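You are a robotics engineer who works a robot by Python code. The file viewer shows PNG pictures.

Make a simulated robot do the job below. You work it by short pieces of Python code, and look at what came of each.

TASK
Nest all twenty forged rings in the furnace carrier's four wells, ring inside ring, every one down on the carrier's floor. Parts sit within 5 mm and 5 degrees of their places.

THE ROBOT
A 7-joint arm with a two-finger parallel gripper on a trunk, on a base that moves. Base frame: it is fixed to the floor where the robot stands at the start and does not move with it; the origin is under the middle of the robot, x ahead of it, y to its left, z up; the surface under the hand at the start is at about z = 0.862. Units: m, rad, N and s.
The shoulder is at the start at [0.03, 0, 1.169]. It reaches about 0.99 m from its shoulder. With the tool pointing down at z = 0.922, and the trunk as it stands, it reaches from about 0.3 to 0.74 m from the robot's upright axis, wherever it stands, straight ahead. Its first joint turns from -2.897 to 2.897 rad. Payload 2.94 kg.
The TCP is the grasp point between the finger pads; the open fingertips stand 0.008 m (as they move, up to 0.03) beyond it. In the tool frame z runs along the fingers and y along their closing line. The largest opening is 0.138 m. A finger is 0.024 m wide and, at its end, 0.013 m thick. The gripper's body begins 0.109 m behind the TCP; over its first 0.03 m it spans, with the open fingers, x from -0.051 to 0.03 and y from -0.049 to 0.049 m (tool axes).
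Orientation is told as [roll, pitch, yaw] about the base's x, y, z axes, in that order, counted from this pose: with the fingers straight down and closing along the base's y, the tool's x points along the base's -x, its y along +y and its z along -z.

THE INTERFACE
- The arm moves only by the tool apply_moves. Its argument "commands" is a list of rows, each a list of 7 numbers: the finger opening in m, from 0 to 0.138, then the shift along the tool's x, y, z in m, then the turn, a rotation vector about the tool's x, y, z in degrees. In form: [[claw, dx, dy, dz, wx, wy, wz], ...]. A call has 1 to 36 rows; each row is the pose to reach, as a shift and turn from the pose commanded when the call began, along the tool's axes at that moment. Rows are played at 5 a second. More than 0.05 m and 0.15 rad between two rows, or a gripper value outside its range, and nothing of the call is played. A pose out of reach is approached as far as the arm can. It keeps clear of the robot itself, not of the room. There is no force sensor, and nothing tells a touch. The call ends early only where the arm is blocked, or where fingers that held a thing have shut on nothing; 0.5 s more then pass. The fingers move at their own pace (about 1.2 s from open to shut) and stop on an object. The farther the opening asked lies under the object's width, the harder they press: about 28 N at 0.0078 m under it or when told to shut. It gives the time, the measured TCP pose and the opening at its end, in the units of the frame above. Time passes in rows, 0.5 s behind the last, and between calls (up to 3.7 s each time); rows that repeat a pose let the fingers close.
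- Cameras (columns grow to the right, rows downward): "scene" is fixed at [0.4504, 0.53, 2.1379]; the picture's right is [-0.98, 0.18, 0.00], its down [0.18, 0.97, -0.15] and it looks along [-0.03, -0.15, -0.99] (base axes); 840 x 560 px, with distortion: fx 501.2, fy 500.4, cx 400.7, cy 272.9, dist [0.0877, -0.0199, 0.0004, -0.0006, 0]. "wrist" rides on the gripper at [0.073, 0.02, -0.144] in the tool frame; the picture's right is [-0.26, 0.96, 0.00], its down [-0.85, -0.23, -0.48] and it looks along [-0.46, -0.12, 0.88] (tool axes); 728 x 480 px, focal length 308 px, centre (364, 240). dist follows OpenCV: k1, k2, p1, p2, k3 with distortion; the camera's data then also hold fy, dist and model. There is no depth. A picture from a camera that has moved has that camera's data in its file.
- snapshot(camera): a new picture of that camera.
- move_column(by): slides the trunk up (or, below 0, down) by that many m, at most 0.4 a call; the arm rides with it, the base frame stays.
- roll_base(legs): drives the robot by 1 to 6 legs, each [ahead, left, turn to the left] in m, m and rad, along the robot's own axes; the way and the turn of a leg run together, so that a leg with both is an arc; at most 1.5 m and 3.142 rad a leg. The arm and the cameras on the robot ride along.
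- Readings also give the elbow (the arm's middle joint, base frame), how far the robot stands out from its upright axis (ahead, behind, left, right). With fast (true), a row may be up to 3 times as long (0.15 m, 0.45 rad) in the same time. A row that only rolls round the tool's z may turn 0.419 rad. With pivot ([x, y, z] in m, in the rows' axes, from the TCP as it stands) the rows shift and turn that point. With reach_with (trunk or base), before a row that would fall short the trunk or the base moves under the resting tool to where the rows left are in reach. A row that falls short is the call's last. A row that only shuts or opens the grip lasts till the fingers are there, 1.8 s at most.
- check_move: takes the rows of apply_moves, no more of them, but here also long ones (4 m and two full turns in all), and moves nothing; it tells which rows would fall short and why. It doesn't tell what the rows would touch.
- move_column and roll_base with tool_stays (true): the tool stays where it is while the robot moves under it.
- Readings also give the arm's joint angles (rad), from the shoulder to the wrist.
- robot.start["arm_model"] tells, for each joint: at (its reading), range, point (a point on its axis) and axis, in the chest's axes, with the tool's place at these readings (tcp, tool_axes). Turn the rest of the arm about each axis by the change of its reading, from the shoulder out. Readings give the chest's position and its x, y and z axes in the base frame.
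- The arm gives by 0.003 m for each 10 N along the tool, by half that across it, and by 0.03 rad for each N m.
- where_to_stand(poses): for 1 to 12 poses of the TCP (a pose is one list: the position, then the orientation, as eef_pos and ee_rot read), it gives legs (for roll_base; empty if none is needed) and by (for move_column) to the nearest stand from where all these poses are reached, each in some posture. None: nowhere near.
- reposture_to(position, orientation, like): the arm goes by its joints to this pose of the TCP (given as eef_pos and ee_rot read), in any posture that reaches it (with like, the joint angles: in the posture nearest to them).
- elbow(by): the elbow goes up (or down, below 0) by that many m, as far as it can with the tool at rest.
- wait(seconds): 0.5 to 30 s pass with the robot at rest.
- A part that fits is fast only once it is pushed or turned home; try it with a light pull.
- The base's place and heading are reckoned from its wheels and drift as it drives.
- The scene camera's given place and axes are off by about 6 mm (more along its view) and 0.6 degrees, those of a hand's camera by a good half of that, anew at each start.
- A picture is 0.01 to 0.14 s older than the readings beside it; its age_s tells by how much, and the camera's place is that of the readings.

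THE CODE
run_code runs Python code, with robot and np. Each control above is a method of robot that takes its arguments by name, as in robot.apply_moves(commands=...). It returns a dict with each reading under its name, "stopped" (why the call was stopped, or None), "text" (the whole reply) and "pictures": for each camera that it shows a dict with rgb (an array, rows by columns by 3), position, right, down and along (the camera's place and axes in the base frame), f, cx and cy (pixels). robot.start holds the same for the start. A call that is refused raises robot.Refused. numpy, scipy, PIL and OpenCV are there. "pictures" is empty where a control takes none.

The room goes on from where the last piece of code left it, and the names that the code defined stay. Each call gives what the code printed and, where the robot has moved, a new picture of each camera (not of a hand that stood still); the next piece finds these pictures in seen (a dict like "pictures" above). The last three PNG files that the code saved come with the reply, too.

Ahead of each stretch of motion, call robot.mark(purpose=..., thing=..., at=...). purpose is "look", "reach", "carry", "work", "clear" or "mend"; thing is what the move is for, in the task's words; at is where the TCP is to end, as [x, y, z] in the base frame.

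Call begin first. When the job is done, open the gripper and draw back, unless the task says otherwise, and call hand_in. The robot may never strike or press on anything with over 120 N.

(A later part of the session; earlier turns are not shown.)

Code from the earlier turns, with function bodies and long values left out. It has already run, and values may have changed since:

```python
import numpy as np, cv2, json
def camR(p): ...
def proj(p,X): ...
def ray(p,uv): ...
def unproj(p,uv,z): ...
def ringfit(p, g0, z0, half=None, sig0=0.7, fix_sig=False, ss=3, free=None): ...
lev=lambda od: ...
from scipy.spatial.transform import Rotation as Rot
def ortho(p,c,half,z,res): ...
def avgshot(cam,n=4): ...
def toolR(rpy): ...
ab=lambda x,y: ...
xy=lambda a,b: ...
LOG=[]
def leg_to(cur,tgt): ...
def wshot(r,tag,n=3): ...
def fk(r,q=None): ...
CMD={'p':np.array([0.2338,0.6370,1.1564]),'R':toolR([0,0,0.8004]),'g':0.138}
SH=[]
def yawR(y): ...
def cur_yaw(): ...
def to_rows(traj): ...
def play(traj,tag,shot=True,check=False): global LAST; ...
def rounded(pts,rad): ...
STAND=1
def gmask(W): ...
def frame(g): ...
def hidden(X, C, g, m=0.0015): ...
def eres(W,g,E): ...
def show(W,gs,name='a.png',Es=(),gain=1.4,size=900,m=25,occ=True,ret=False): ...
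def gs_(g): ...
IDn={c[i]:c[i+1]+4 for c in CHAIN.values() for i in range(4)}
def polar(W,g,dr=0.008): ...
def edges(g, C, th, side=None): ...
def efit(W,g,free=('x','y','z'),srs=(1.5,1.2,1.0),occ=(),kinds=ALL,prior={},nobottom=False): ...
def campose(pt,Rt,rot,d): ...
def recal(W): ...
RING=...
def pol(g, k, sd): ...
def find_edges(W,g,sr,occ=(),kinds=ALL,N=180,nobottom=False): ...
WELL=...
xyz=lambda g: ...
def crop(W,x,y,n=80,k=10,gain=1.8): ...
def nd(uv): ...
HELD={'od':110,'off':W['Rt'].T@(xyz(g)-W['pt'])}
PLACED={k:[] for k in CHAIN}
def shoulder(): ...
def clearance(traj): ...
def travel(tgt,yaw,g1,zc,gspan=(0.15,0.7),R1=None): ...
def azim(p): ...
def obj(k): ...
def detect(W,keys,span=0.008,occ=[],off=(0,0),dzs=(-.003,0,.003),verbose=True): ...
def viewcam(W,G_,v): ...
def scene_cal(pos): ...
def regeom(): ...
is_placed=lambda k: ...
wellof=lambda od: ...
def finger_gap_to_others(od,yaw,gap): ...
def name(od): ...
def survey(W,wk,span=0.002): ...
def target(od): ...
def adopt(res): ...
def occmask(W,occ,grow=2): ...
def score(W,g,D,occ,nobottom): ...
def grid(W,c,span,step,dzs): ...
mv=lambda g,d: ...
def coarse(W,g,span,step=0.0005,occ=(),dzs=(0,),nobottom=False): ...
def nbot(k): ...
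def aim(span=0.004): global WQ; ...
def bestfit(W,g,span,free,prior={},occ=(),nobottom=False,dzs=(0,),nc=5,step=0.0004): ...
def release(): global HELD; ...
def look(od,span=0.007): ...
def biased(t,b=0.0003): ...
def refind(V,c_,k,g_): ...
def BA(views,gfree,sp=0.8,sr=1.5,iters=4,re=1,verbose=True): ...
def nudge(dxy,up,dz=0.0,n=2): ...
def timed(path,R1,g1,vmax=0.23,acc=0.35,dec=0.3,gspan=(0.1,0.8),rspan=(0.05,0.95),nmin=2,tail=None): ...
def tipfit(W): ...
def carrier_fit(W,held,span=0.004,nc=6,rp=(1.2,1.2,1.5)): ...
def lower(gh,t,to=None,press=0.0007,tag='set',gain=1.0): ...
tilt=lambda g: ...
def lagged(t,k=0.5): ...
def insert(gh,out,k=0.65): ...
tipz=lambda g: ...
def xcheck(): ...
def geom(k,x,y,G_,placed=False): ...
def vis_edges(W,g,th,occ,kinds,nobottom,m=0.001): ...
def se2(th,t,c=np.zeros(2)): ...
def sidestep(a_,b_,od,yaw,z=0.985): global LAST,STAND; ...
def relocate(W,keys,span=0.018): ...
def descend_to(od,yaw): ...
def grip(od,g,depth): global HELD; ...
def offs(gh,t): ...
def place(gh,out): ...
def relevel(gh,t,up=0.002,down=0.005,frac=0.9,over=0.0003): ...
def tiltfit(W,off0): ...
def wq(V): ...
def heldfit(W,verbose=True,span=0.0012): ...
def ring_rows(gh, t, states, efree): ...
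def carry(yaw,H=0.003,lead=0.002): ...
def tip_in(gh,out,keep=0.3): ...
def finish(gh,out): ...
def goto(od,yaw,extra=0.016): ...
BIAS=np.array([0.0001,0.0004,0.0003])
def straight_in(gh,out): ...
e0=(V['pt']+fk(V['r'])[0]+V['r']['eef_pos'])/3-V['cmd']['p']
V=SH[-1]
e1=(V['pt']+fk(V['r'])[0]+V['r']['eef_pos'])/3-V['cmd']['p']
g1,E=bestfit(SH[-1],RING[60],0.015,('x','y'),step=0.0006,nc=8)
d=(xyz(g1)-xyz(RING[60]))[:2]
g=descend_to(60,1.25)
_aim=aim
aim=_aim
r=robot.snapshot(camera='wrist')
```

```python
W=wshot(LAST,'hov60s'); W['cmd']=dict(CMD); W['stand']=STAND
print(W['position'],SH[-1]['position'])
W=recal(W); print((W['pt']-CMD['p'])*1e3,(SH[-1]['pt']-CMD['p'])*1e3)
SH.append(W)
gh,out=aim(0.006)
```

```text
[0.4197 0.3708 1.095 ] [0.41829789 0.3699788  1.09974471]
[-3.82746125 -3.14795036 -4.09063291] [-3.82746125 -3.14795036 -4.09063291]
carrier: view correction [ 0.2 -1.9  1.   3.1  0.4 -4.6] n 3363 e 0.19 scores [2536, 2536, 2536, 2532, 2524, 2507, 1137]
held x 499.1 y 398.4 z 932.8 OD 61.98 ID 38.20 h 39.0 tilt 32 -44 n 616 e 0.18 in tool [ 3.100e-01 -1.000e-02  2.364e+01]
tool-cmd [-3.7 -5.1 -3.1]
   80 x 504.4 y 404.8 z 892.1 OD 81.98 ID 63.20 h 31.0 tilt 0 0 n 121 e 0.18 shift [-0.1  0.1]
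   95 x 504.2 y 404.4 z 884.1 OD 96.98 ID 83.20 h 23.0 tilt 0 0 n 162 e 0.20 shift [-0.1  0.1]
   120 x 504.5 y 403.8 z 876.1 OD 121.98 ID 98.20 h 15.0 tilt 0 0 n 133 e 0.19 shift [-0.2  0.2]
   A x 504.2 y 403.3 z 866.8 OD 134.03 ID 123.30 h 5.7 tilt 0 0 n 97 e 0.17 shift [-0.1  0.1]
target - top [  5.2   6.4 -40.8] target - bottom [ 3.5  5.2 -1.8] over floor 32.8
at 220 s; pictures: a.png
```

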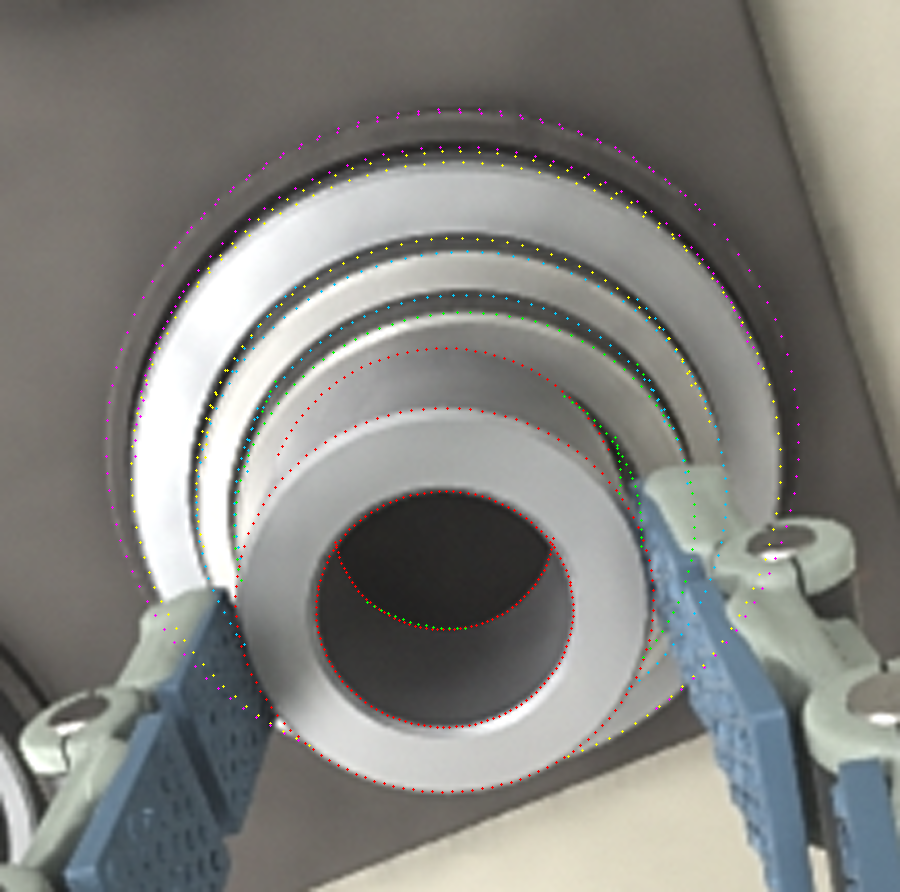

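```python
se2(0.003,np.array([-0.0002,0.0017]),xyz(WELL['A'])[:2].copy())
gh,out=aim(0.004)
e=WQ['pt']-CMD['p']; ef=BIAS+(e-BIAS)*0.4
th0=HELD['th0']
tr=ring_rows(gh,out[0],[(0.0008,-0.0048,th0),(0.0008,-0.0045,th0)],ef)
tr[0]=(np.r_[(tr[0][0][:2]+CMD['p'][:2])/2,tr[0][0][2]+0.001],tr[0][1],tr[0][2])
print([(x[0]-CMD['p']).round(4) for x in tr])
play(tr,'hov60b'); gh,out=aim(0.005)
```

```text
carrier: view correction [-0.  -0.2  1.   3.1  0.5 -1.6] n 3358 e 0.20 scores [2533, 2531, 2527, 2526, 2525, 2521, 2518]
held x 499.0 y 400.1 z 932.8 OD 61.98 ID 38.20 h 39.0 tilt 32 -44 n 613 e 0.16 in tool [ 3.100e-01 -2.000e-02  2.365e+01]
tool-cmd [-3.9 -3.4 -3.1]
   80 x 504.2 y 406.5 z 892.1 OD 81.98 ID 63.20 h 31.0 tilt 0 0 n 122 e 0.18 shift [-0.1  0.1]
   95 x 504.0 y 406.1 z 884.1 OD 96.98 ID 83.20 h 23.0 tilt 0 0 n 162 e 0.20 shift [-0.1  0.1]
   120 x 504.3 y 405.5 z 876.1 OD 121.98 ID 98.20 h 15.0 tilt 0 0 n 137 e 0.21 shift [-0.2  0.2]
   A x 504.0 y 405.0 z 866.8 OD 134.03 ID 123.30 h 5.7 tilt 0 0 n 99 e 0.15 shift [-0.1  0.1]
target - top [  5.2   6.4 -40.8] target - bottom [ 3.5  5.2 -1.8] over floor 32.8
now: out -5.8 depth -1.8 tilt 54
[[1.3, 3.0, 0.9], [1.3, 3.0, 0.6]]
[array([0.0006, 0.0015, 0.0019]), array([0.0013, 0.003 , 0.0006])]
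hov60b rows 2 t 220.5 pos [0.4994, 0.4036, 0.9571] err mm [-3.9 -2.1 -3.1] mrad [ 2.  5. -6.] gap 0.0611 stopped None
carrier: view correction [-0.5 -1.2  0.9  3.   0.3 -1.1] n 3308 e 0.27 scores [2435, 2434, 2434, 2433, 2433, 2429, 1926]
held x 501.5 y 403.9 z 934.7 OD 61.98 ID 38.20 h 39.0 tilt 40 -52 n 621 e 0.18 in tool [ 0.3  -0.03 23.72]
tool-cmd [-2.8 -2.8 -1.8]
   80 x 504.3 y 406.4 z 892.1 OD 81.98 ID 63.20 h 31.0 tilt 0 0 n 178 e 0.28 shift [0. 0.]
   95 x 504.0 y 406.1 z 884.1 OD 96.98 ID 83.20 h 23.0 tilt 0 0 n 148 e 0.19 shift [-0.1  0.1]
   120 x 504.3 y 405.5 z 876.1 OD 121.98 ID 98.20 h 15.0 tilt 0 0 n 121 e 0.20 shift [-0.2  0.1]
   A x 504.0 y 405.0 z 866.8 OD 134.03 ID 123.30 h 5.7 tilt 0 0 n 108 e 0.15 shift [-0.1  0.1]
target - top [  2.8   2.6 -42.7] target - bottom [ 0.7  1.  -3.7] over floor 34.7
at 221 s; pictures: scene, wrist, a.png
```

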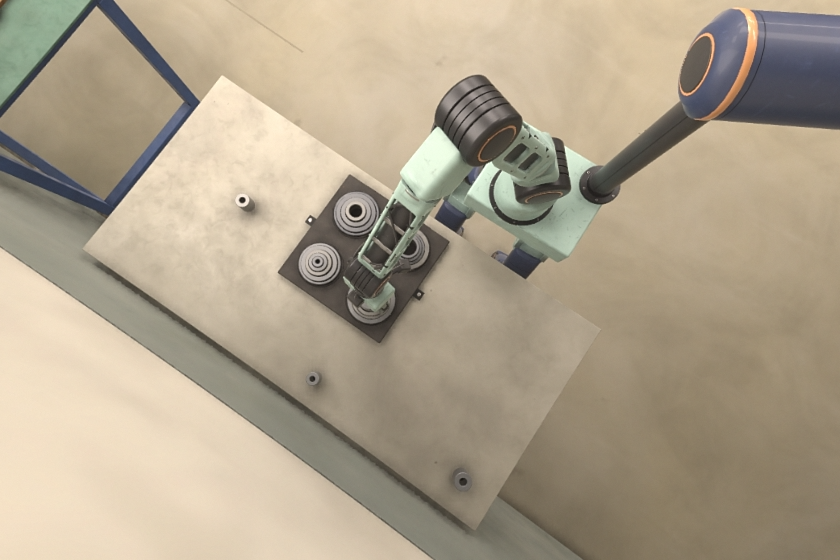

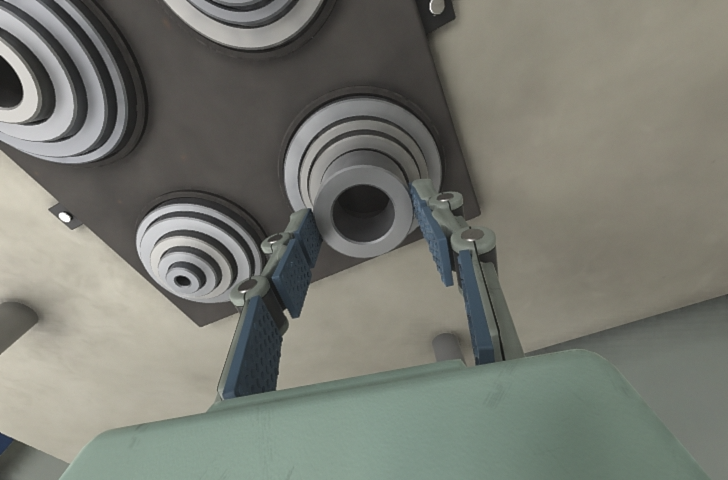

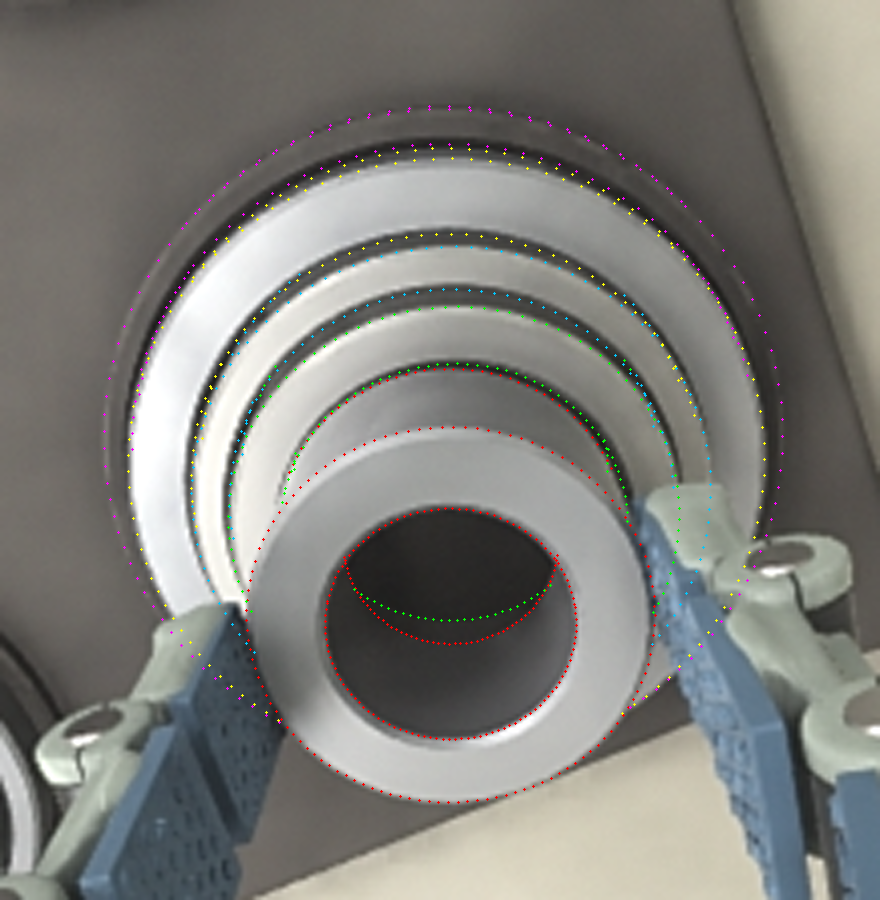

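```python
for W in SH[-8:]:
    W=recal(W); c=W['cmd']; r=W['r']; pf,Rf=fk(r)[:2]
    rv=lambda R:(Rot.from_matrix(R@c['R'].T).as_rotvec()*1e3).round(1)
    print(W['tag'],'cam',((W['pt']-c['p'])*1e3).round(1),rv(W['Rt']),'eef',((np.array(r['eef_pos'])-c['p'])*1e3).round(1),rv(toolR(r['ee_rot'])),'fk',((pf-c['p'])*1e3).round(1),rv(Rf))
```

```text
open25 cam [ 0.2 -0.1 -0.6] [-0.9  1.  -0.2] eef [-1.9 -0.7  0.2] [ 1.8 -0.9 -2. ] fk [0.1 0.8 0.7] [ 0.9 -0.8  1.1]
lift cam [-0.9  0.3  1.6] [ 5.2  1.7 -7.2] eef [-1.6  0.8  0.2] [ 5.4  3.5 -6. ] fk [-0.7  0.8  0.4] [ 3.6  2.7 -5.4]
stand3 cam [-1.   1.8  0.1] [ 3.8  5.  -3.8] eef [-3.4  1.1  0.4] [ 5.7  4.4 -5.6] fk [-2.8  1.2 -0.4] [ 3.7  3.5 -4.7]
pre60 cam [-1.   0.7  0.9] [ 2.7  5.6 -6.1] eef [-0.9 -0.1  1. ] [ 4.8  4.7 -6. ] fk [-1.7  1.6  1. ] [ 6.1  5.  -6.2]
grip60 cam [-0.8  1.1  1.4] [ 3.6  4.4 -7.3] eef [-0.   1.3  0.2] [ 4.8  4.7 -8. ] fk [-1.   1.5  0.2] [ 4.2  3.8 -7.6]
hov60 cam [-3.8 -3.1 -4.1] [ 0.9  7.5 -6.7] eef [-3.6 -3.7 -4.5] [ 1.6  6.6 -6.7] fk [-3.7 -2.7 -4.2] [ 0.8  5.8 -7. ]
hov60s cam [-3.8 -3.1 -4.1] [ 0.9  7.5 -6.7] eef [-3.6 -3.7 -4.5] [ 1.6  6.6 -6.7] fk [-3.7 -2.7 -4.2] [ 0.8  5.8 -7. ]
hov60b cam [-2.3 -1.6 -2.7] [ 1.5  5.5 -7.3] eef [-3.9 -2.1 -3.1] [ 1.8  4.5 -5.7] fk [-2.7 -2.6 -1.9] [ 3.   3.3 -8.1]
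at 221 s; pictures: none, as the robot has not moved
```

```python
CMD['R']=Rot.from_rotvec([0.0033,0.0046,-0.0066]).as_matrix()@CMD['R']
CMD['p']=CMD['p']+np.array([-0.0023,-0.0025,-0.0024])
print((WQ['pt']-CMD['p'])*1e3)
gh,out,ok=tip_in(gh,out,keep=0.7)
```

```text
[-0.50517356 -0.25114588  0.64747225]
now: out -1.2 depth -3.7 tilt 66
[[1.2, 1.3, -2.2], [1.0, 1.2, -5.3], [-0.3, 0.3, -5.5], [1.3, 1.3, -6.4], [3.0, 2.5, -7.5], [3.3, 2.7, -10.5]]
ent60 rows 6 t 222.1 pos [0.5039, 0.4075, 0.9473] err mm [-0.4  1.6  0.1] mrad [ 1. -2. -2.] gap 0.0611 stopped None
carrier: view correction [ 1.4 -1.   0.6  2.3  0.9 -1.2] n 3355 e 0.32 scores [2411, 2405, 2401, 2396, 2357, 1741, 1732]
held x 503.5 y 406.2 z 924.6 OD 61.98 ID 38.20 h 39.0 tilt 4 6 n 618 e 0.18 in tool [4.400e-01 1.000e-02 2.332e+01]
tool-cmd [-0.4  0.2  0.7]
   80 x 503.8 y 406.6 z 892.1 OD 81.98 ID 63.20 h 31.0 tilt 0 0 n 164 e 0.15 shift [-0.4  0.1]
   95 x 504.1 y 406.2 z 884.1 OD 96.98 ID 83.20 h 23.0 tilt 0 0 n 137 e 0.19 shift [0.  0.2]
   120 x 504.5 y 405.5 z 876.1 OD 121.98 ID 98.20 h 15.0 tilt 0 0 n 122 e 0.37 shift [-0.1  0.1]
   A x 504.0 y 405.0 z 866.8 OD 134.03 ID 123.30 h 5.7 tilt 0 0 n 106 e 0.18 shift [-0.   0.1]
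target - top [  0.3   0.3 -32.6] target - bottom [0.6 0.2 6.5] over floor 24.6
entered 6.5 tilt 7
set60 rows 4 t 223.2 pos [0.5032, 0.4079, 0.9223] err mm [-1.4  1.8  0.1] mrad [ 1. -0. -0.] gap 0.0611 stopped None
carrier: view correction [ 0.6 -0.1  0.7  1.7  0.8 -1.7] n 3317 e 0.35 scores [2335, 2333, 2329, 2329, 1597, 1064, 1008]
held x 503.5 y 407.3 z 900.1 OD 61.98 ID 38.20 h 39.0 tilt 0 1 n 583 e 0.19 in tool [ 0.38 -0.05 23.63]
tool-cmd [-0.8  1.1  1.6]
   80 x 503.8 y 406.7 z 892.1 OD 81.98 ID 63.20 h 31.0 tilt 0 0 n 226 e 0.21 shift [-0.5  0.2]
   95 x 504.1 y 406.2 z 884.1 OD 96.98 ID 83.20 h 23.0 tilt 0 0 n 212 e 0.19 shift [-0.   0.2]
   120 x 504.5 y 405.4 z 876.1 OD 121.98 ID 98.20 h 15.0 tilt 0 0 n 182 e 0.36 shift [-0.   0.1]
   A x 504.0 y 404.9 z 866.8 OD 134.03 ID 123.30 h 5.7 tilt 0 0 n 125 e 0.18 shift [-0.   0.1]
target - top [ 0.3 -0.6 -8. ] target - bottom [ 0.3 -0.6 31. ] over floor 0.0
seated True
at 223 s; pictures: scene, wrist, a.png
```

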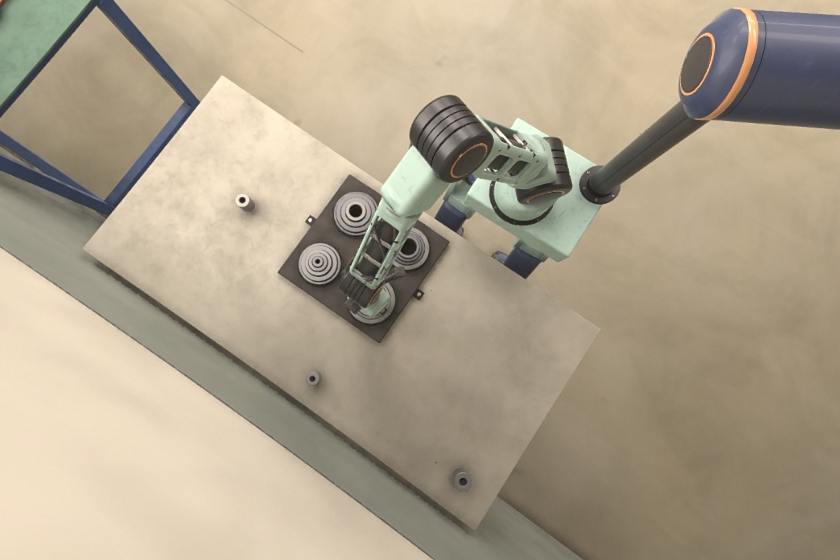

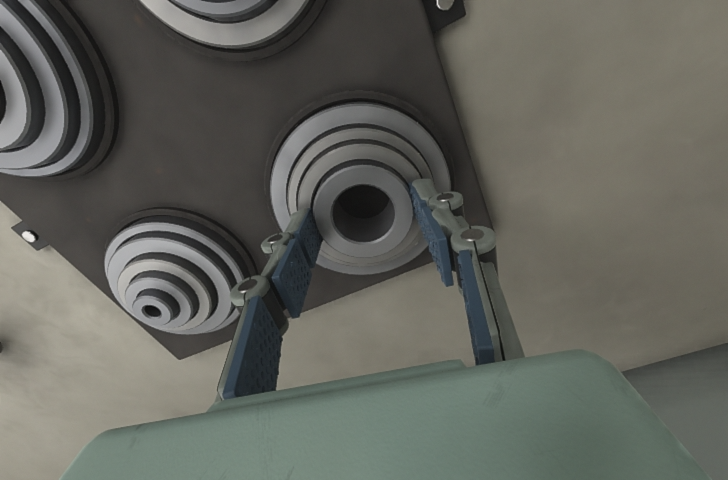

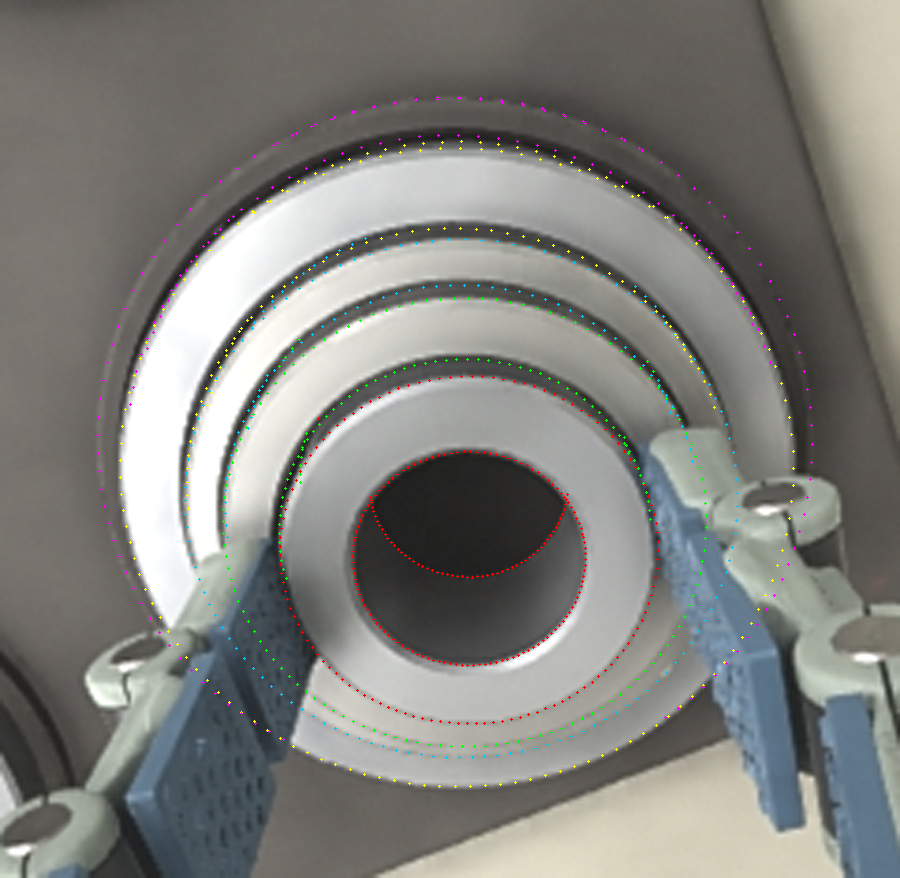

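```python
release()
IDn[40]=17.2; regeom()
for k in (35,30,40): print(k,gs_(RING[k]),'reach %.3f az %.2f'%(np.linalg.norm((xyz(RING[k])-shoulder())[:2]),azim(xyz(RING[k]))))
for k in 'ABC': print(k,gs_(WELL[k]),'reach %.3f az %.2f'%(np.linalg.norm((xyz(WELL[k])-shoulder())[:2]),azim(xyz(WELL[k]))))
print(PLACED)
```

```text
open60 rows 1 t 223.8 pos [0.5038, 0.4085, 0.9212] err mm [-0.8  2.4 -1. ] mrad [ 1. -2.  1.] gap 0.076 stopped None
carrier: view correction [-0.2  0.4  0.1  2.8  0.5 -3.4] n 3283 e 0.24 scores [2418, 2417, 2411, 2410, 2410, 2297, 2044]
released x 503.5 y 407.4 z 900.0 OD 61.98 ID 38.20 h 39.0 tilt -1 3 n 545 e 0.17 dz -0.0 off well centre [-0.5  2.5]
35 x 778.0 y 97.7 z 895.8 OD 36.98 ID 15.40 h 47.0 tilt 0 0 n 0 e 0.00 reach 0.679 az -0.22
30 x 677.2 y 570.4 z 895.8 OD 31.98 ID 13.13 h 47.0 tilt 0 0 n 0 e 0.00 reach 0.650 az 0.53
40 x 368.1 y 868.0 z 895.8 OD 41.98 ID 17.20 h 47.0 tilt 0 0 n 0 e 0.00 reach 0.674 az 1.19
A x 504.1 y 404.8 z 866.8 OD 134.03 ID 123.30 h 5.7 tilt 0 0 n 0 e 0.00 reach 0.421 az 0.39
B x 502.3 y 178.5 z 866.8 OD 129.03 ID 118.30 h 5.7 tilt 0 0 n 0 e 0.00 reach 0.393 az -0.17
C x 390.0 y 292.6 z 866.8 OD 124.03 ID 113.30 h 5.7 tilt 0 0 n 0 e 0.00 reach 0.279 az 0.18
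{'A': [120, 95, 80, 60], 'B': [115, 100, 75, 50], 'C': [110, 85, 70, 55], 'D': [105, 90, 65, 45, 25]}
at 224 s; pictures: scene, wrist, b.png
```

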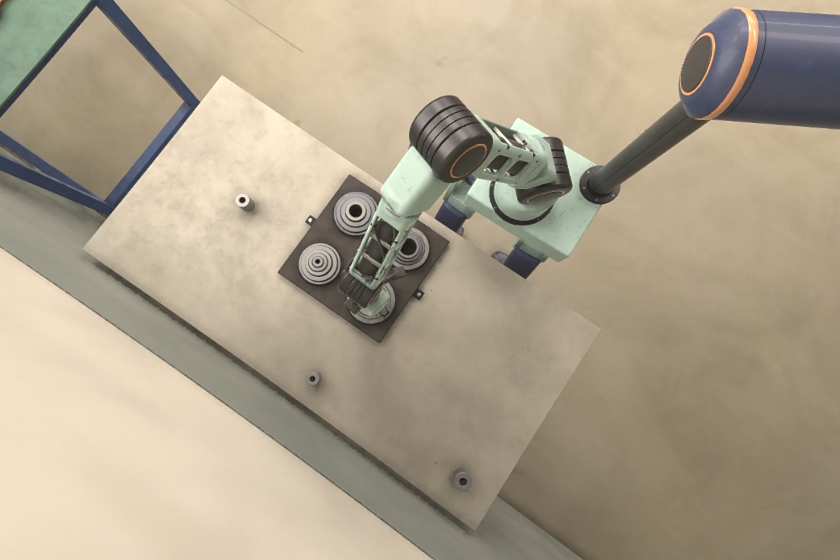

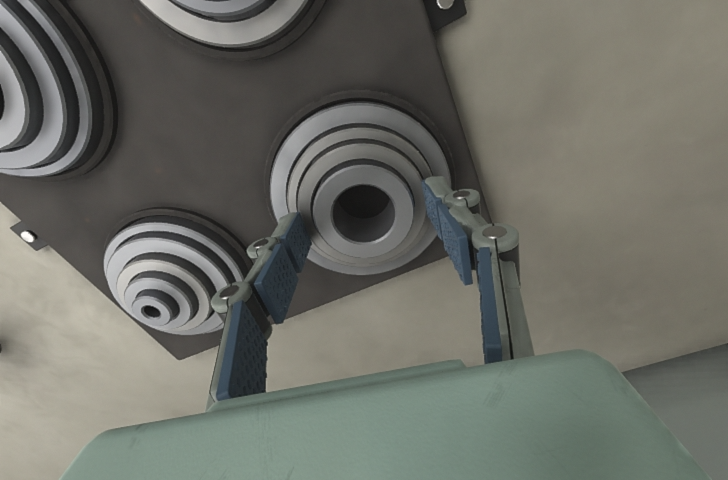

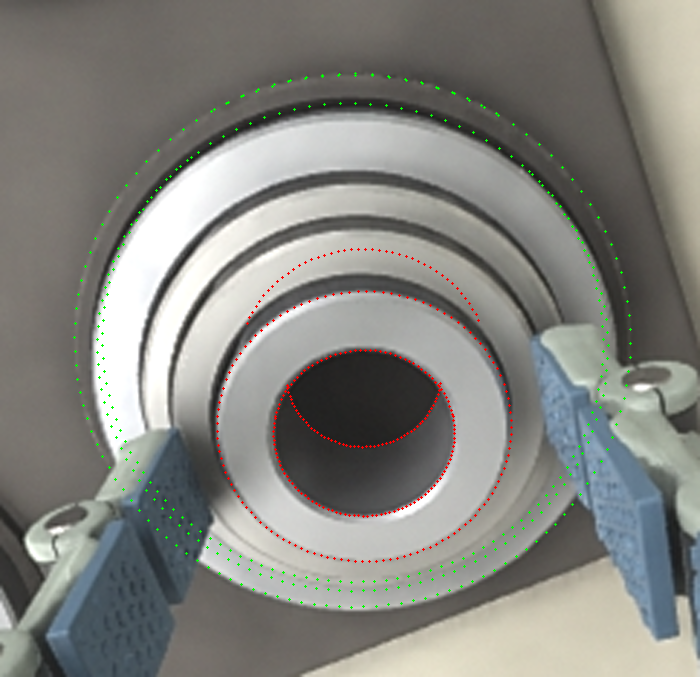

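```python
g=goto(30,0.55)
```

```text
reach 0.650 azim 0.53 finger room 160 mm
clearance 26 mm over 60
pre30 rows 11 t 226.6 pos [0.6757, 0.5707, 0.9417] err mm [-1.5  0.3 -1.9] mrad [6. 2. 5.] gap 0.0482 stopped None
ring x 677.6 y 571.1 z 896.7 OD 31.98 ID 13.13 h 47.0 tilt 0 0 n 559 e 0.18 vs model [0.4 0.8 1. ] vs tool [  0.3   0.2 -45.1] cam-cmd [ 0.1  0.6 -1.7]
free x 677.8 y 571.2 z 896.1 OD 31.98 ID 13.44 h 47.2 tilt 0 0 n 571 e 0.18
at 227 s; pictures: scene, wrist, a.png
```

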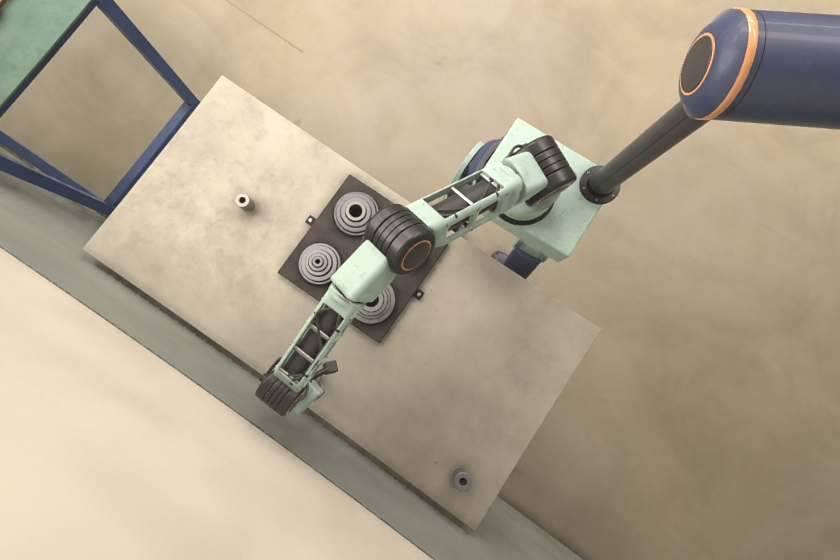

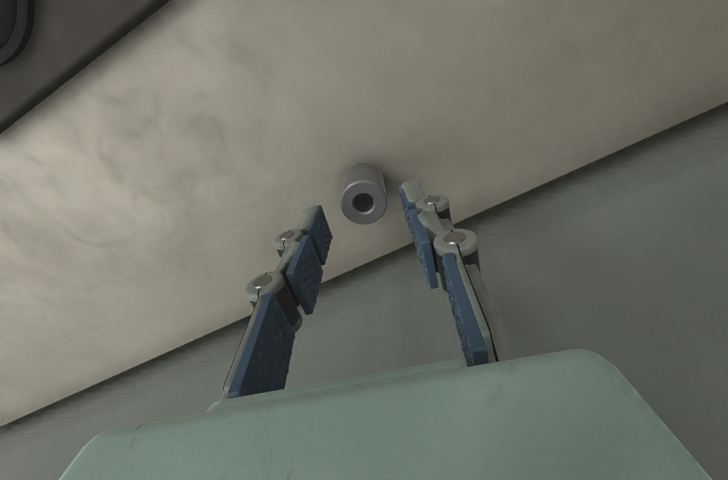

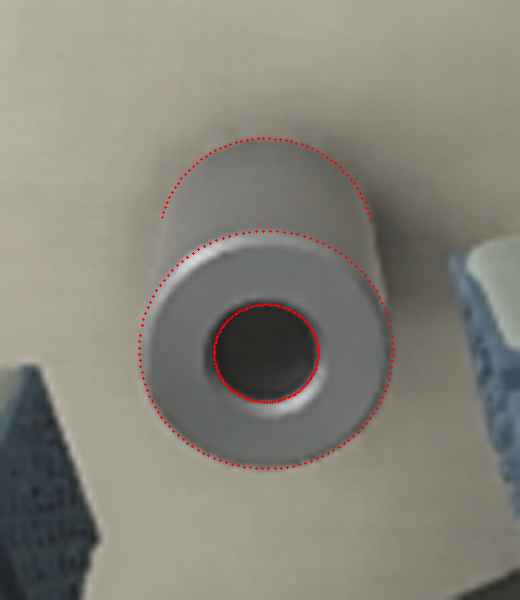

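```python
IDn[30]=13.4; regeom()
g['z']=0.8963
grip(30,g,0.0053)
gh,out=carry(0.3,H=0.0035,lead=0.0)
```

```text
grip30 rows 4 t 228.1 pos [0.6768, 0.5708, 0.9218] err mm [-0.3  0.3 -0.5] mrad [6. 2. 5.] gap 0.0317 stopped None
held x 677.0 y 570.9 z 894.5 OD 31.98 ID 13.40 h 47.0 tilt 3 6 n 566 e 0.19 in tool [ 7.000e-01 -2.000e-02  2.672e+01]
depth 3.7 gap-D -0.28
reach 0.392 azim -0.17
clearance 20 mm over 50
hov30 rows 18 t 232.0 pos [0.5018, 0.1798, 0.9766] err mm [ 0.1  1.5 -0.4] mrad [3. 2. 4.] gap 0.0317 stopped None
carrier: view correction [-0.6  0.3  0.3  2.7 -2.3 -0.8] n 3708 e 0.20 scores [2724, 2722, 2720, 2719, 2718, 2718, 2716]
held x 500.6 y 178.7 z 949.5 OD 31.98 ID 13.40 h 47.0 tilt -2 5 n 582 e 0.22 in tool [ 0.68 -0.05 27.02]
tool-cmd [-0.4  0.5 -0.5]
   50 x 501.3 y 178.5 z 900.1 OD 51.98 ID 33.20 h 39.0 tilt 0 0 n 177 e 0.36 shift [0.1 0.1]
   75 x 501.6 y 179.0 z 892.1 OD 76.98 ID 53.20 h 31.0 tilt 0 0 n 157 e 0.18 shift [ 0.  -0.2]
   100 x 502.0 y 178.8 z 884.1 OD 101.98 ID 78.20 h 23.0 tilt 0 0 n 138 e 0.33 shift [0.  0.1]
   115 x 502.0 y 178.8 z 876.1 OD 116.98 ID 103.20 h 15.0 tilt 0 0 n 128 e 0.20 shift [0. 0.]
   B x 502.2 y 178.8 z 866.8 OD 129.03 ID 118.30 h 5.7 tilt 0 0 n 123 e 0.20 shift [-0.1  0.4]
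target - top [  0.7  -0.1 -49.4] target - bottom [ 0.9 -0.  -2.4] over floor 41.4
at 232 s; pictures: scene, wrist, b.png, a.png
```

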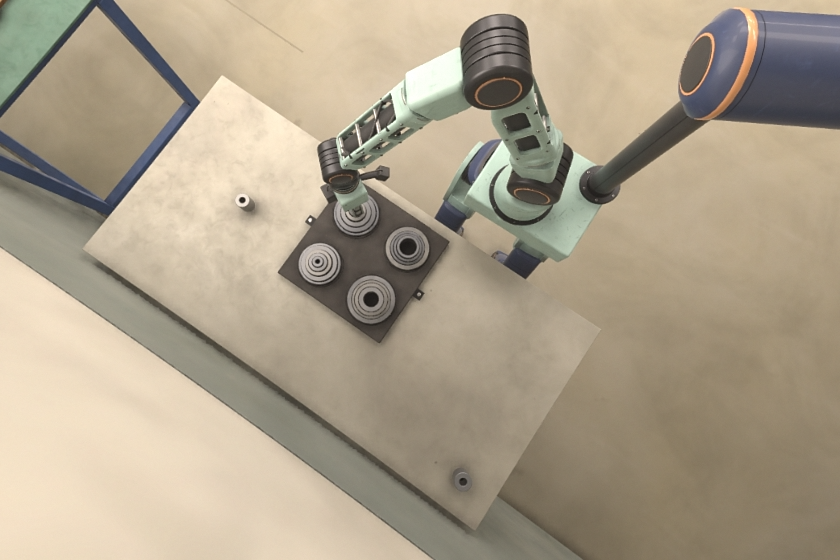

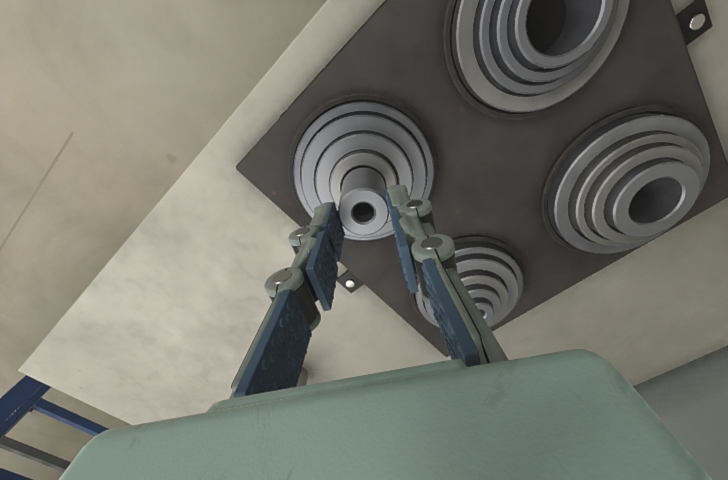

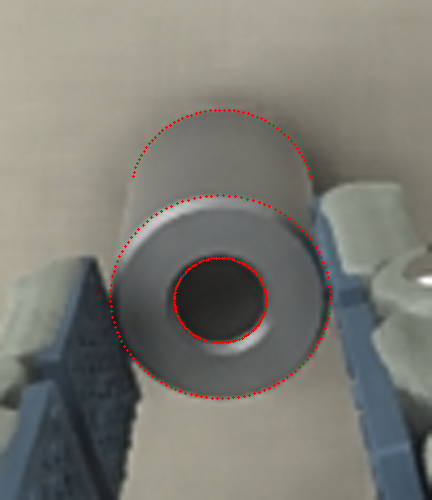

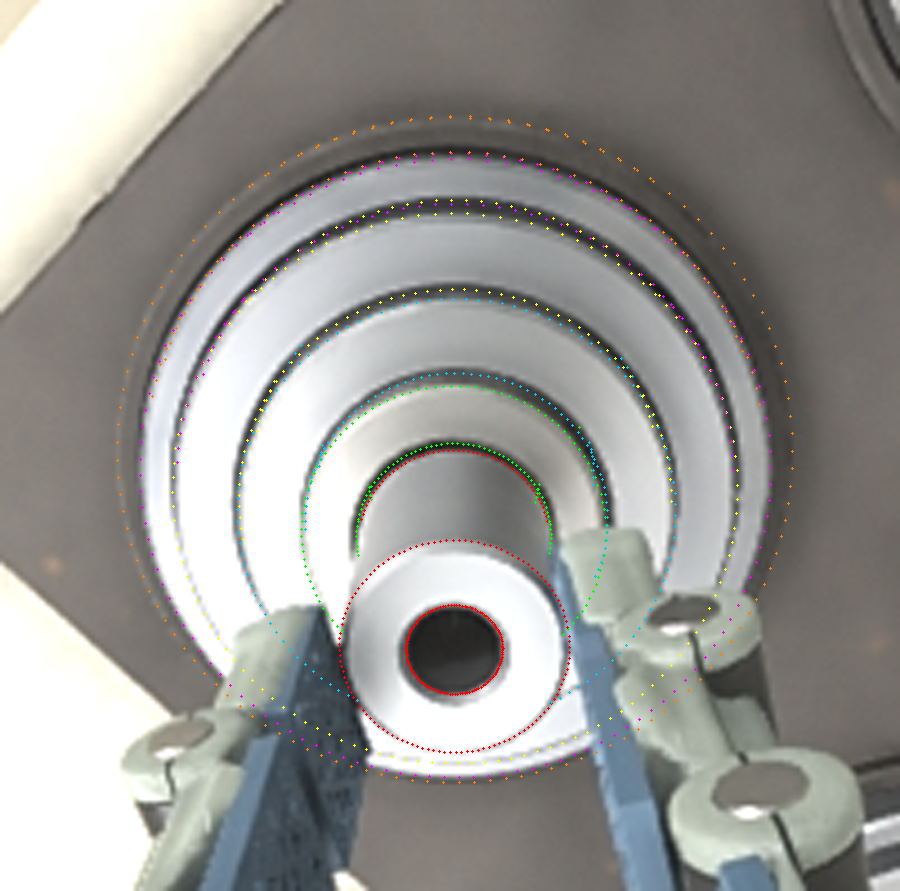

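```python
out[0]=mv(out[0],[0.0004,0.0001,0])
gh,out,ok=straight_in(gh,out)
```

```text
ent30 rows 5 t 233.3 pos [0.501, 0.1792, 0.9664] err mm [-1.6  0.8 -2. ] mrad [3. 2. 4.] gap 0.0317 stopped None
carrier: view correction [ 0.4  1.3  0.4  2.1 -1.  -2.9] n 3737 e 0.19 scores [2817, 2816, 2816, 2815, 2802, 2781, 1379]
held x 500.8 y 178.7 z 940.2 OD 31.98 ID 13.40 h 47.0 tilt -5 -27 n 581 e 0.20 in tool [ 0.53 -0.08 27.31]
tool-cmd [-1.2  0.4 -0.9]
   50 x 501.2 y 178.5 z 900.1 OD 51.98 ID 33.20 h 39.0 tilt 0 0 n 179 e 0.17 shift [0. 0.]
   75 x 501.6 y 179.0 z 892.1 OD 76.98 ID 53.20 h 31.0 tilt 0 0 n 175 e 0.22 shift [ 0.1 -0.2]
   100 x 502.0 y 178.8 z 884.1 OD 101.98 ID 78.20 h 23.0 tilt 0 0 n 138 e 0.33 shift [0.1 0.1]
   115 x 502.0 y 178.8 z 876.1 OD 116.98 ID 103.20 h 15.0 tilt 0 0 n 126 e 0.32 shift [ 0.1 -0. ]
   B x 502.3 y 178.7 z 866.8 OD 129.03 ID 118.30 h 5.7 tilt 0 0 n 120 e 0.19 shift [-0.   0.2]
target - top [  0.3  -0.2 -40.2] target - bottom [-0.9  0.1  6.8] over floor 32.2
entered 6.8 tilt 27
set30 rows 5 t 234.8 pos [0.5029, 0.1799, 0.9353] err mm [ 0.5  1.5 -0.4] mrad [3. 2. 4.] gap 0.0317 stopped None
carrier: view correction [ 0.4 -0.8  0.9  2.3 -3.2 -3.5] n 3836 e 0.19 scores [2954, 2951, 2792, 2590, 2472, 2096, 1997]
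held x 501.4 y 178.5 z 909.2 OD 31.98 ID 13.40 h 47.0 tilt -5 -21 n 545 e 0.20 in tool [ 0.67 -0.09 27.01]
tool-cmd [-0.3  0.3  0.4]
   50 x 501.2 y 178.5 z 900.1 OD 51.98 ID 33.20 h 39.0 tilt 0 0 n 234 e 0.19 shift [ 0. -0.]
   75 x 501.6 y 179.1 z 892.1 OD 76.98 ID 53.20 h 31.0 tilt 0 0 n 207 e 0.19 shift [ 0.  -0.2]
   100 x 502.0 y 178.8 z 884.1 OD 101.98 ID 78.20 h 23.0 tilt 0 0 n 213 e 0.20 shift [0. 0.]
   115 x 501.9 y 178.8 z 876.1 OD 116.98 ID 103.20 h 15.0 tilt 0 0 n 165 e 0.21 shift [-0. -0.]
   B x 502.3 y 178.6 z 866.8 OD 129.03 ID 118.30 h 5.7 tilt 0 0 n 111 e 0.17 shift [-0.   0.2]
target - top [-0.2 -0.  -9.1] target - bottom [-1.2  0.2 37.9] over floor 1.1
seated True
at 235 s; pictures: scene, wrist, a.png
```

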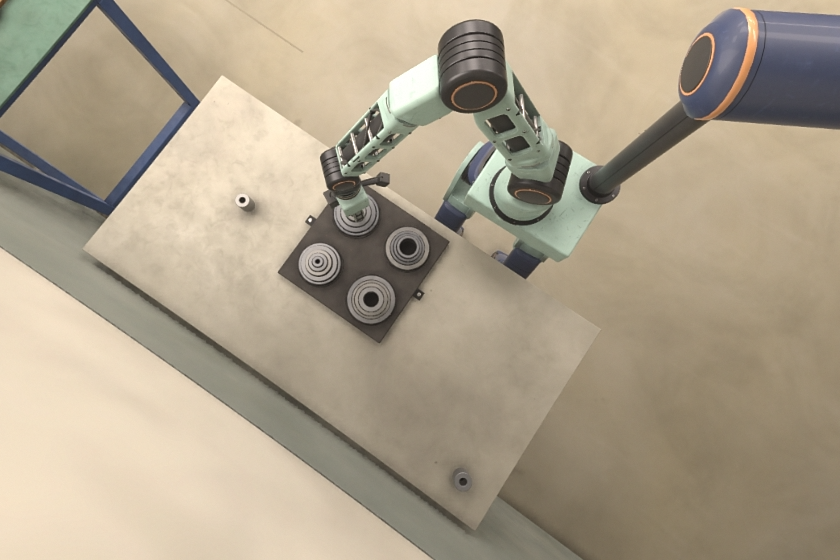

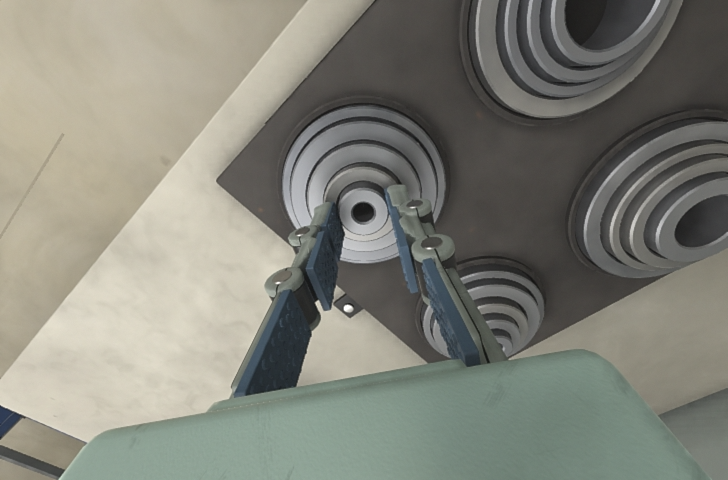

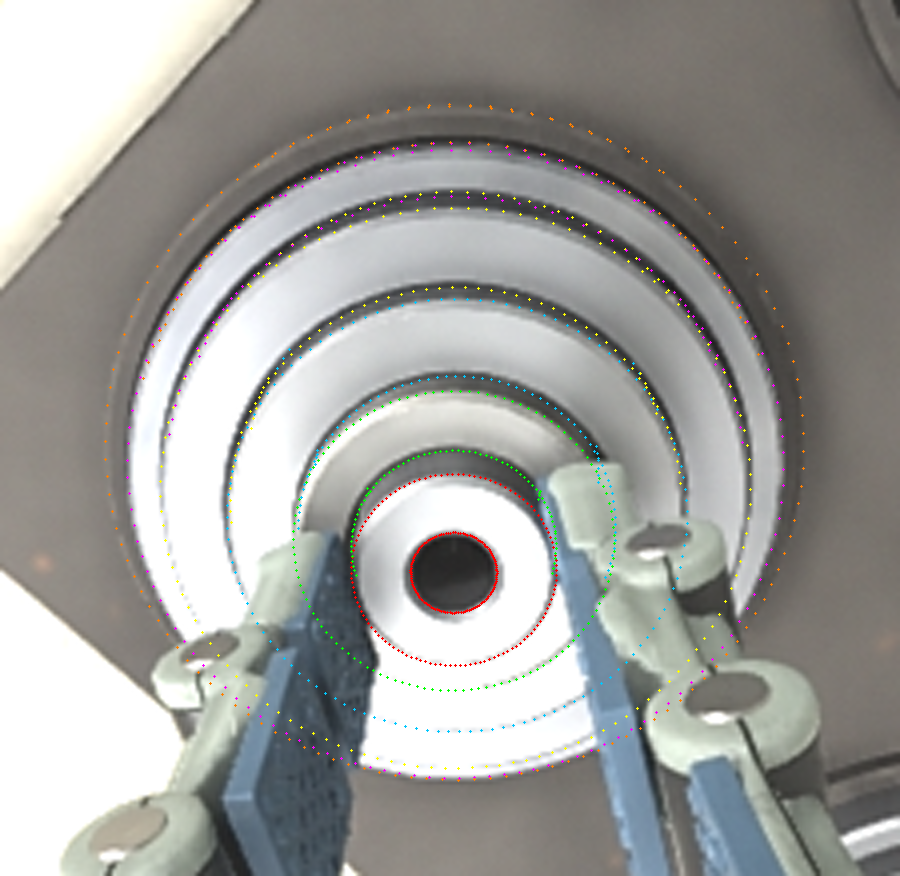

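```python
release()
# steady orientation offset in my record
ds=[]
for W in SH[-6:]:
    W=recal(W); c=W['cmd']; r=W['r']; Rf=fk(r)[1]
    ds.append(np.mean([Rot.from_matrix(R@c['R'].T).as_rotvec() for R in (W['Rt'],toolR(r['ee_rot']),Rf)],0))
print((np.array(ds)*1e3).round(1))
g=goto(35,0.1)
```

```text
open30 rows 1 t 235.3 pos [0.503, 0.1799, 0.9354] err mm [ 0.6  1.5 -0.3] mrad [3. 2. 4.] gap 0.0461 stopped None
carrier: view correction [ 0.4 -0.8  1.   1.9 -3.6 -3.4] n 3802 e 0.19 scores [2903, 2903, 2889, 2842, 2230, 1977, 1695]
released x 501.1 y 178.6 z 907.6 OD 31.98 ID 13.40 h 47.0 tilt -3 16 n 482 e 0.18 dz -0.4 off well centre [-1.2  0.1]
[[5.5 2.6 5.4]
 [4.6 3.4 5.1]
 [2.9 3.2 4. ]
 [2.4 2.5 4.5]
 [2.5 4.  5.1]
 [2.5 3.8 5.1]]
reach 0.679 azim -0.22 finger room 156 mm
clearance 30 mm over 30
pre35 rows 12 t 238.2 pos [0.7766, 0.1001, 0.9441] err mm [-1.4  2.4  0.9] mrad [3. 1. 5.] gap 0.0533 stopped None
ring x 777.1 y 97.7 z 895.5 OD 36.98 ID 15.40 h 47.0 tilt 0 0 n 510 e 0.31 vs model [-0.9 -0.  -0.3] vs tool [  0.9  -1.3 -49.1] cam-cmd [-1.8  1.3  1.4]
free x 778.4 y 97.3 z 891.4 OD 36.98 ID 16.03 h 48.6 tilt 0 0 n 506 e 0.26
at 238 s; pictures: scene, wrist, b.png, a.png
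```

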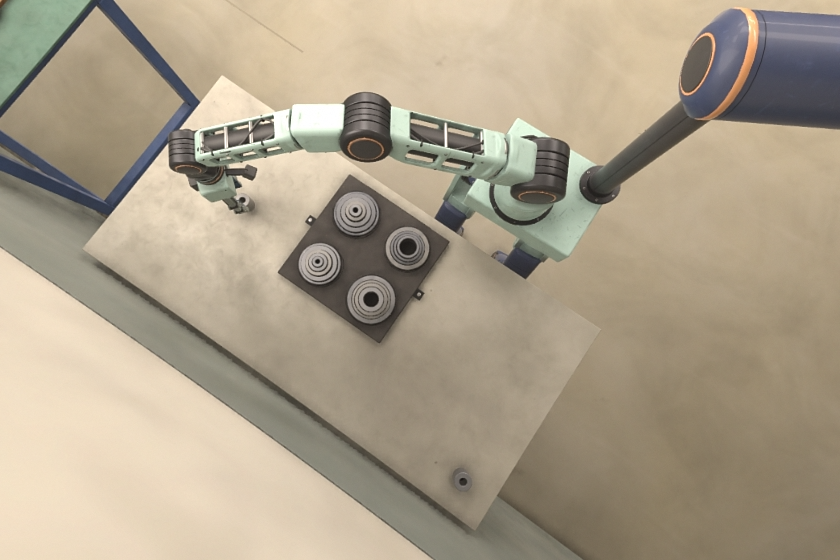

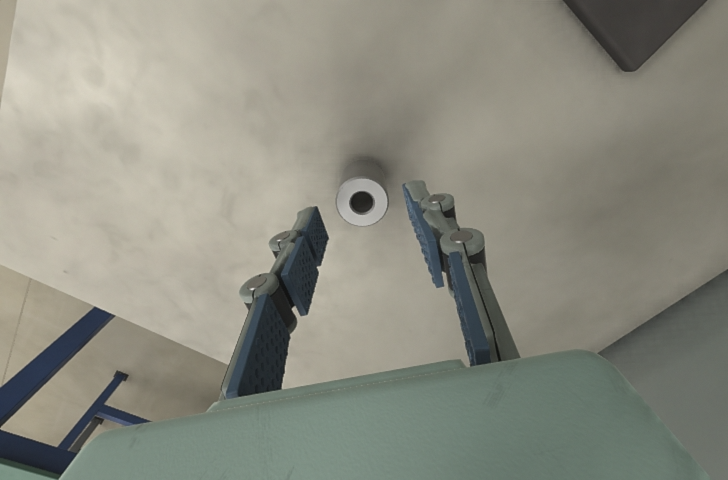

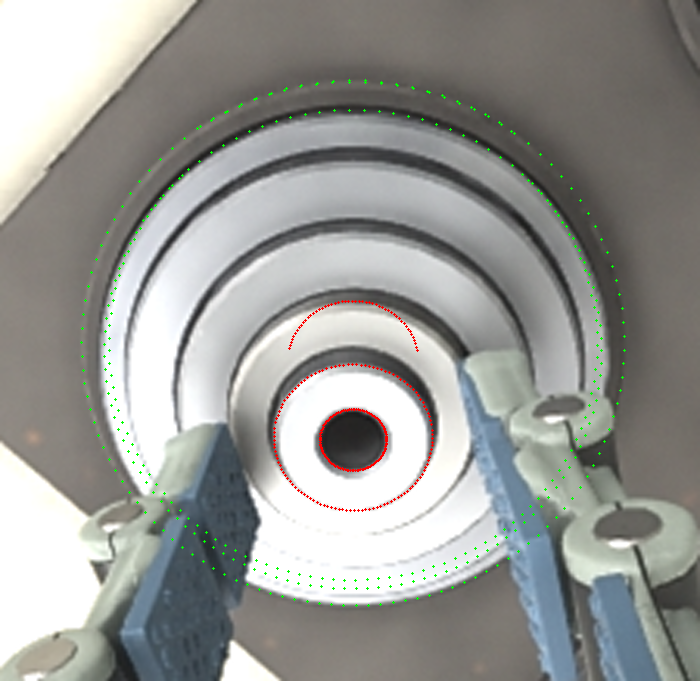

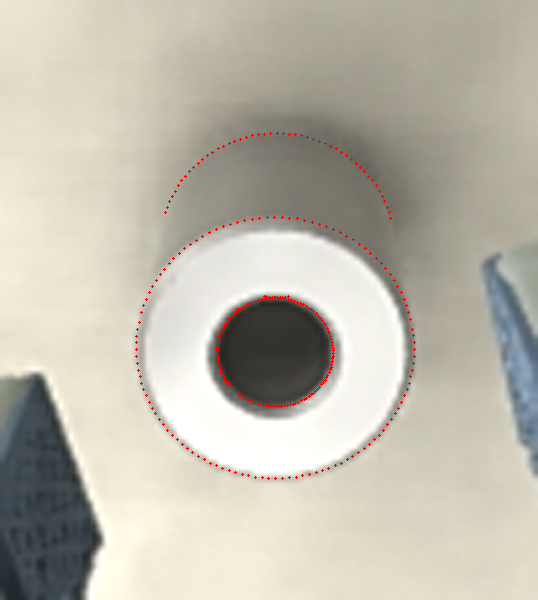

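```python
grip(35,g,0.0053)
gh,out=carry(0.5,H=0.004,lead=0.0)
```

```text
grip35 rows 5 t 240.0 pos [0.7779, 0.0979, 0.9201] err mm [-0.3  0.9  0.5] mrad [ 3.  3. -2.] gap 0.037 stopped None
held x 777.1 y 97.9 z 894.2 OD 36.98 ID 15.40 h 47.0 tilt -0 3 n 522 e 0.29 in tool [-1.04  0.03 25.42]
depth 4.9 gap-D 0.02
reach 0.421 azim 0.40
clearance 20 mm over 60
hov35 rows 18 t 243.9 pos [0.5013, 0.4072, 0.9749] err mm [-1.2  0.8 -1.3] mrad [5. 4. 1.] gap 0.037 stopped None
carrier: view correction [-1.1 -0.6  0.2  0.9 -0.2 -1. ] n 4209 e 0.36 scores [3047, 3046, 3045, 3045, 3043, 3032, 1766]
held x 501.8 y 407.0 z 951.9 OD 36.98 ID 15.40 h 47.0 tilt -2 0 n 581 e 0.18 in tool [-0.61  0.1  24.06]
tool-cmd [-1.1  0.  -0.3]
   60 x 503.5 y 407.3 z 900.1 OD 61.98 ID 38.20 h 39.0 tilt 0 0 n 151 e 0.21 shift [ 0. -0.]
   80 x 503.6 y 406.7 z 892.1 OD 81.98 ID 63.20 h 31.0 tilt 0 0 n 134 e 0.20 shift [-0.2  0.1]
   95 x 504.0 y 406.2 z 884.1 OD 96.98 ID 83.20 h 23.0 tilt 0 0 n 102 e 0.20 shift [-0.1  0.1]
   120 x 504.4 y 405.6 z 876.1 OD 121.98 ID 98.20 h 15.0 tilt 0 0 n 118 e 0.54 shift [-0.1  0.1]
   A x 504.0 y 405.0 z 866.8 OD 134.03 ID 123.30 h 5.7 tilt 0 0 n 119 e 0.17 shift [-0.1  0.1]
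target - top [  1.7   0.4 -51.8] target - bottom [ 1.7  0.4 -4.8] over floor 43.8
at 244 s; pictures: scene, wrist, b.png, a.png
```

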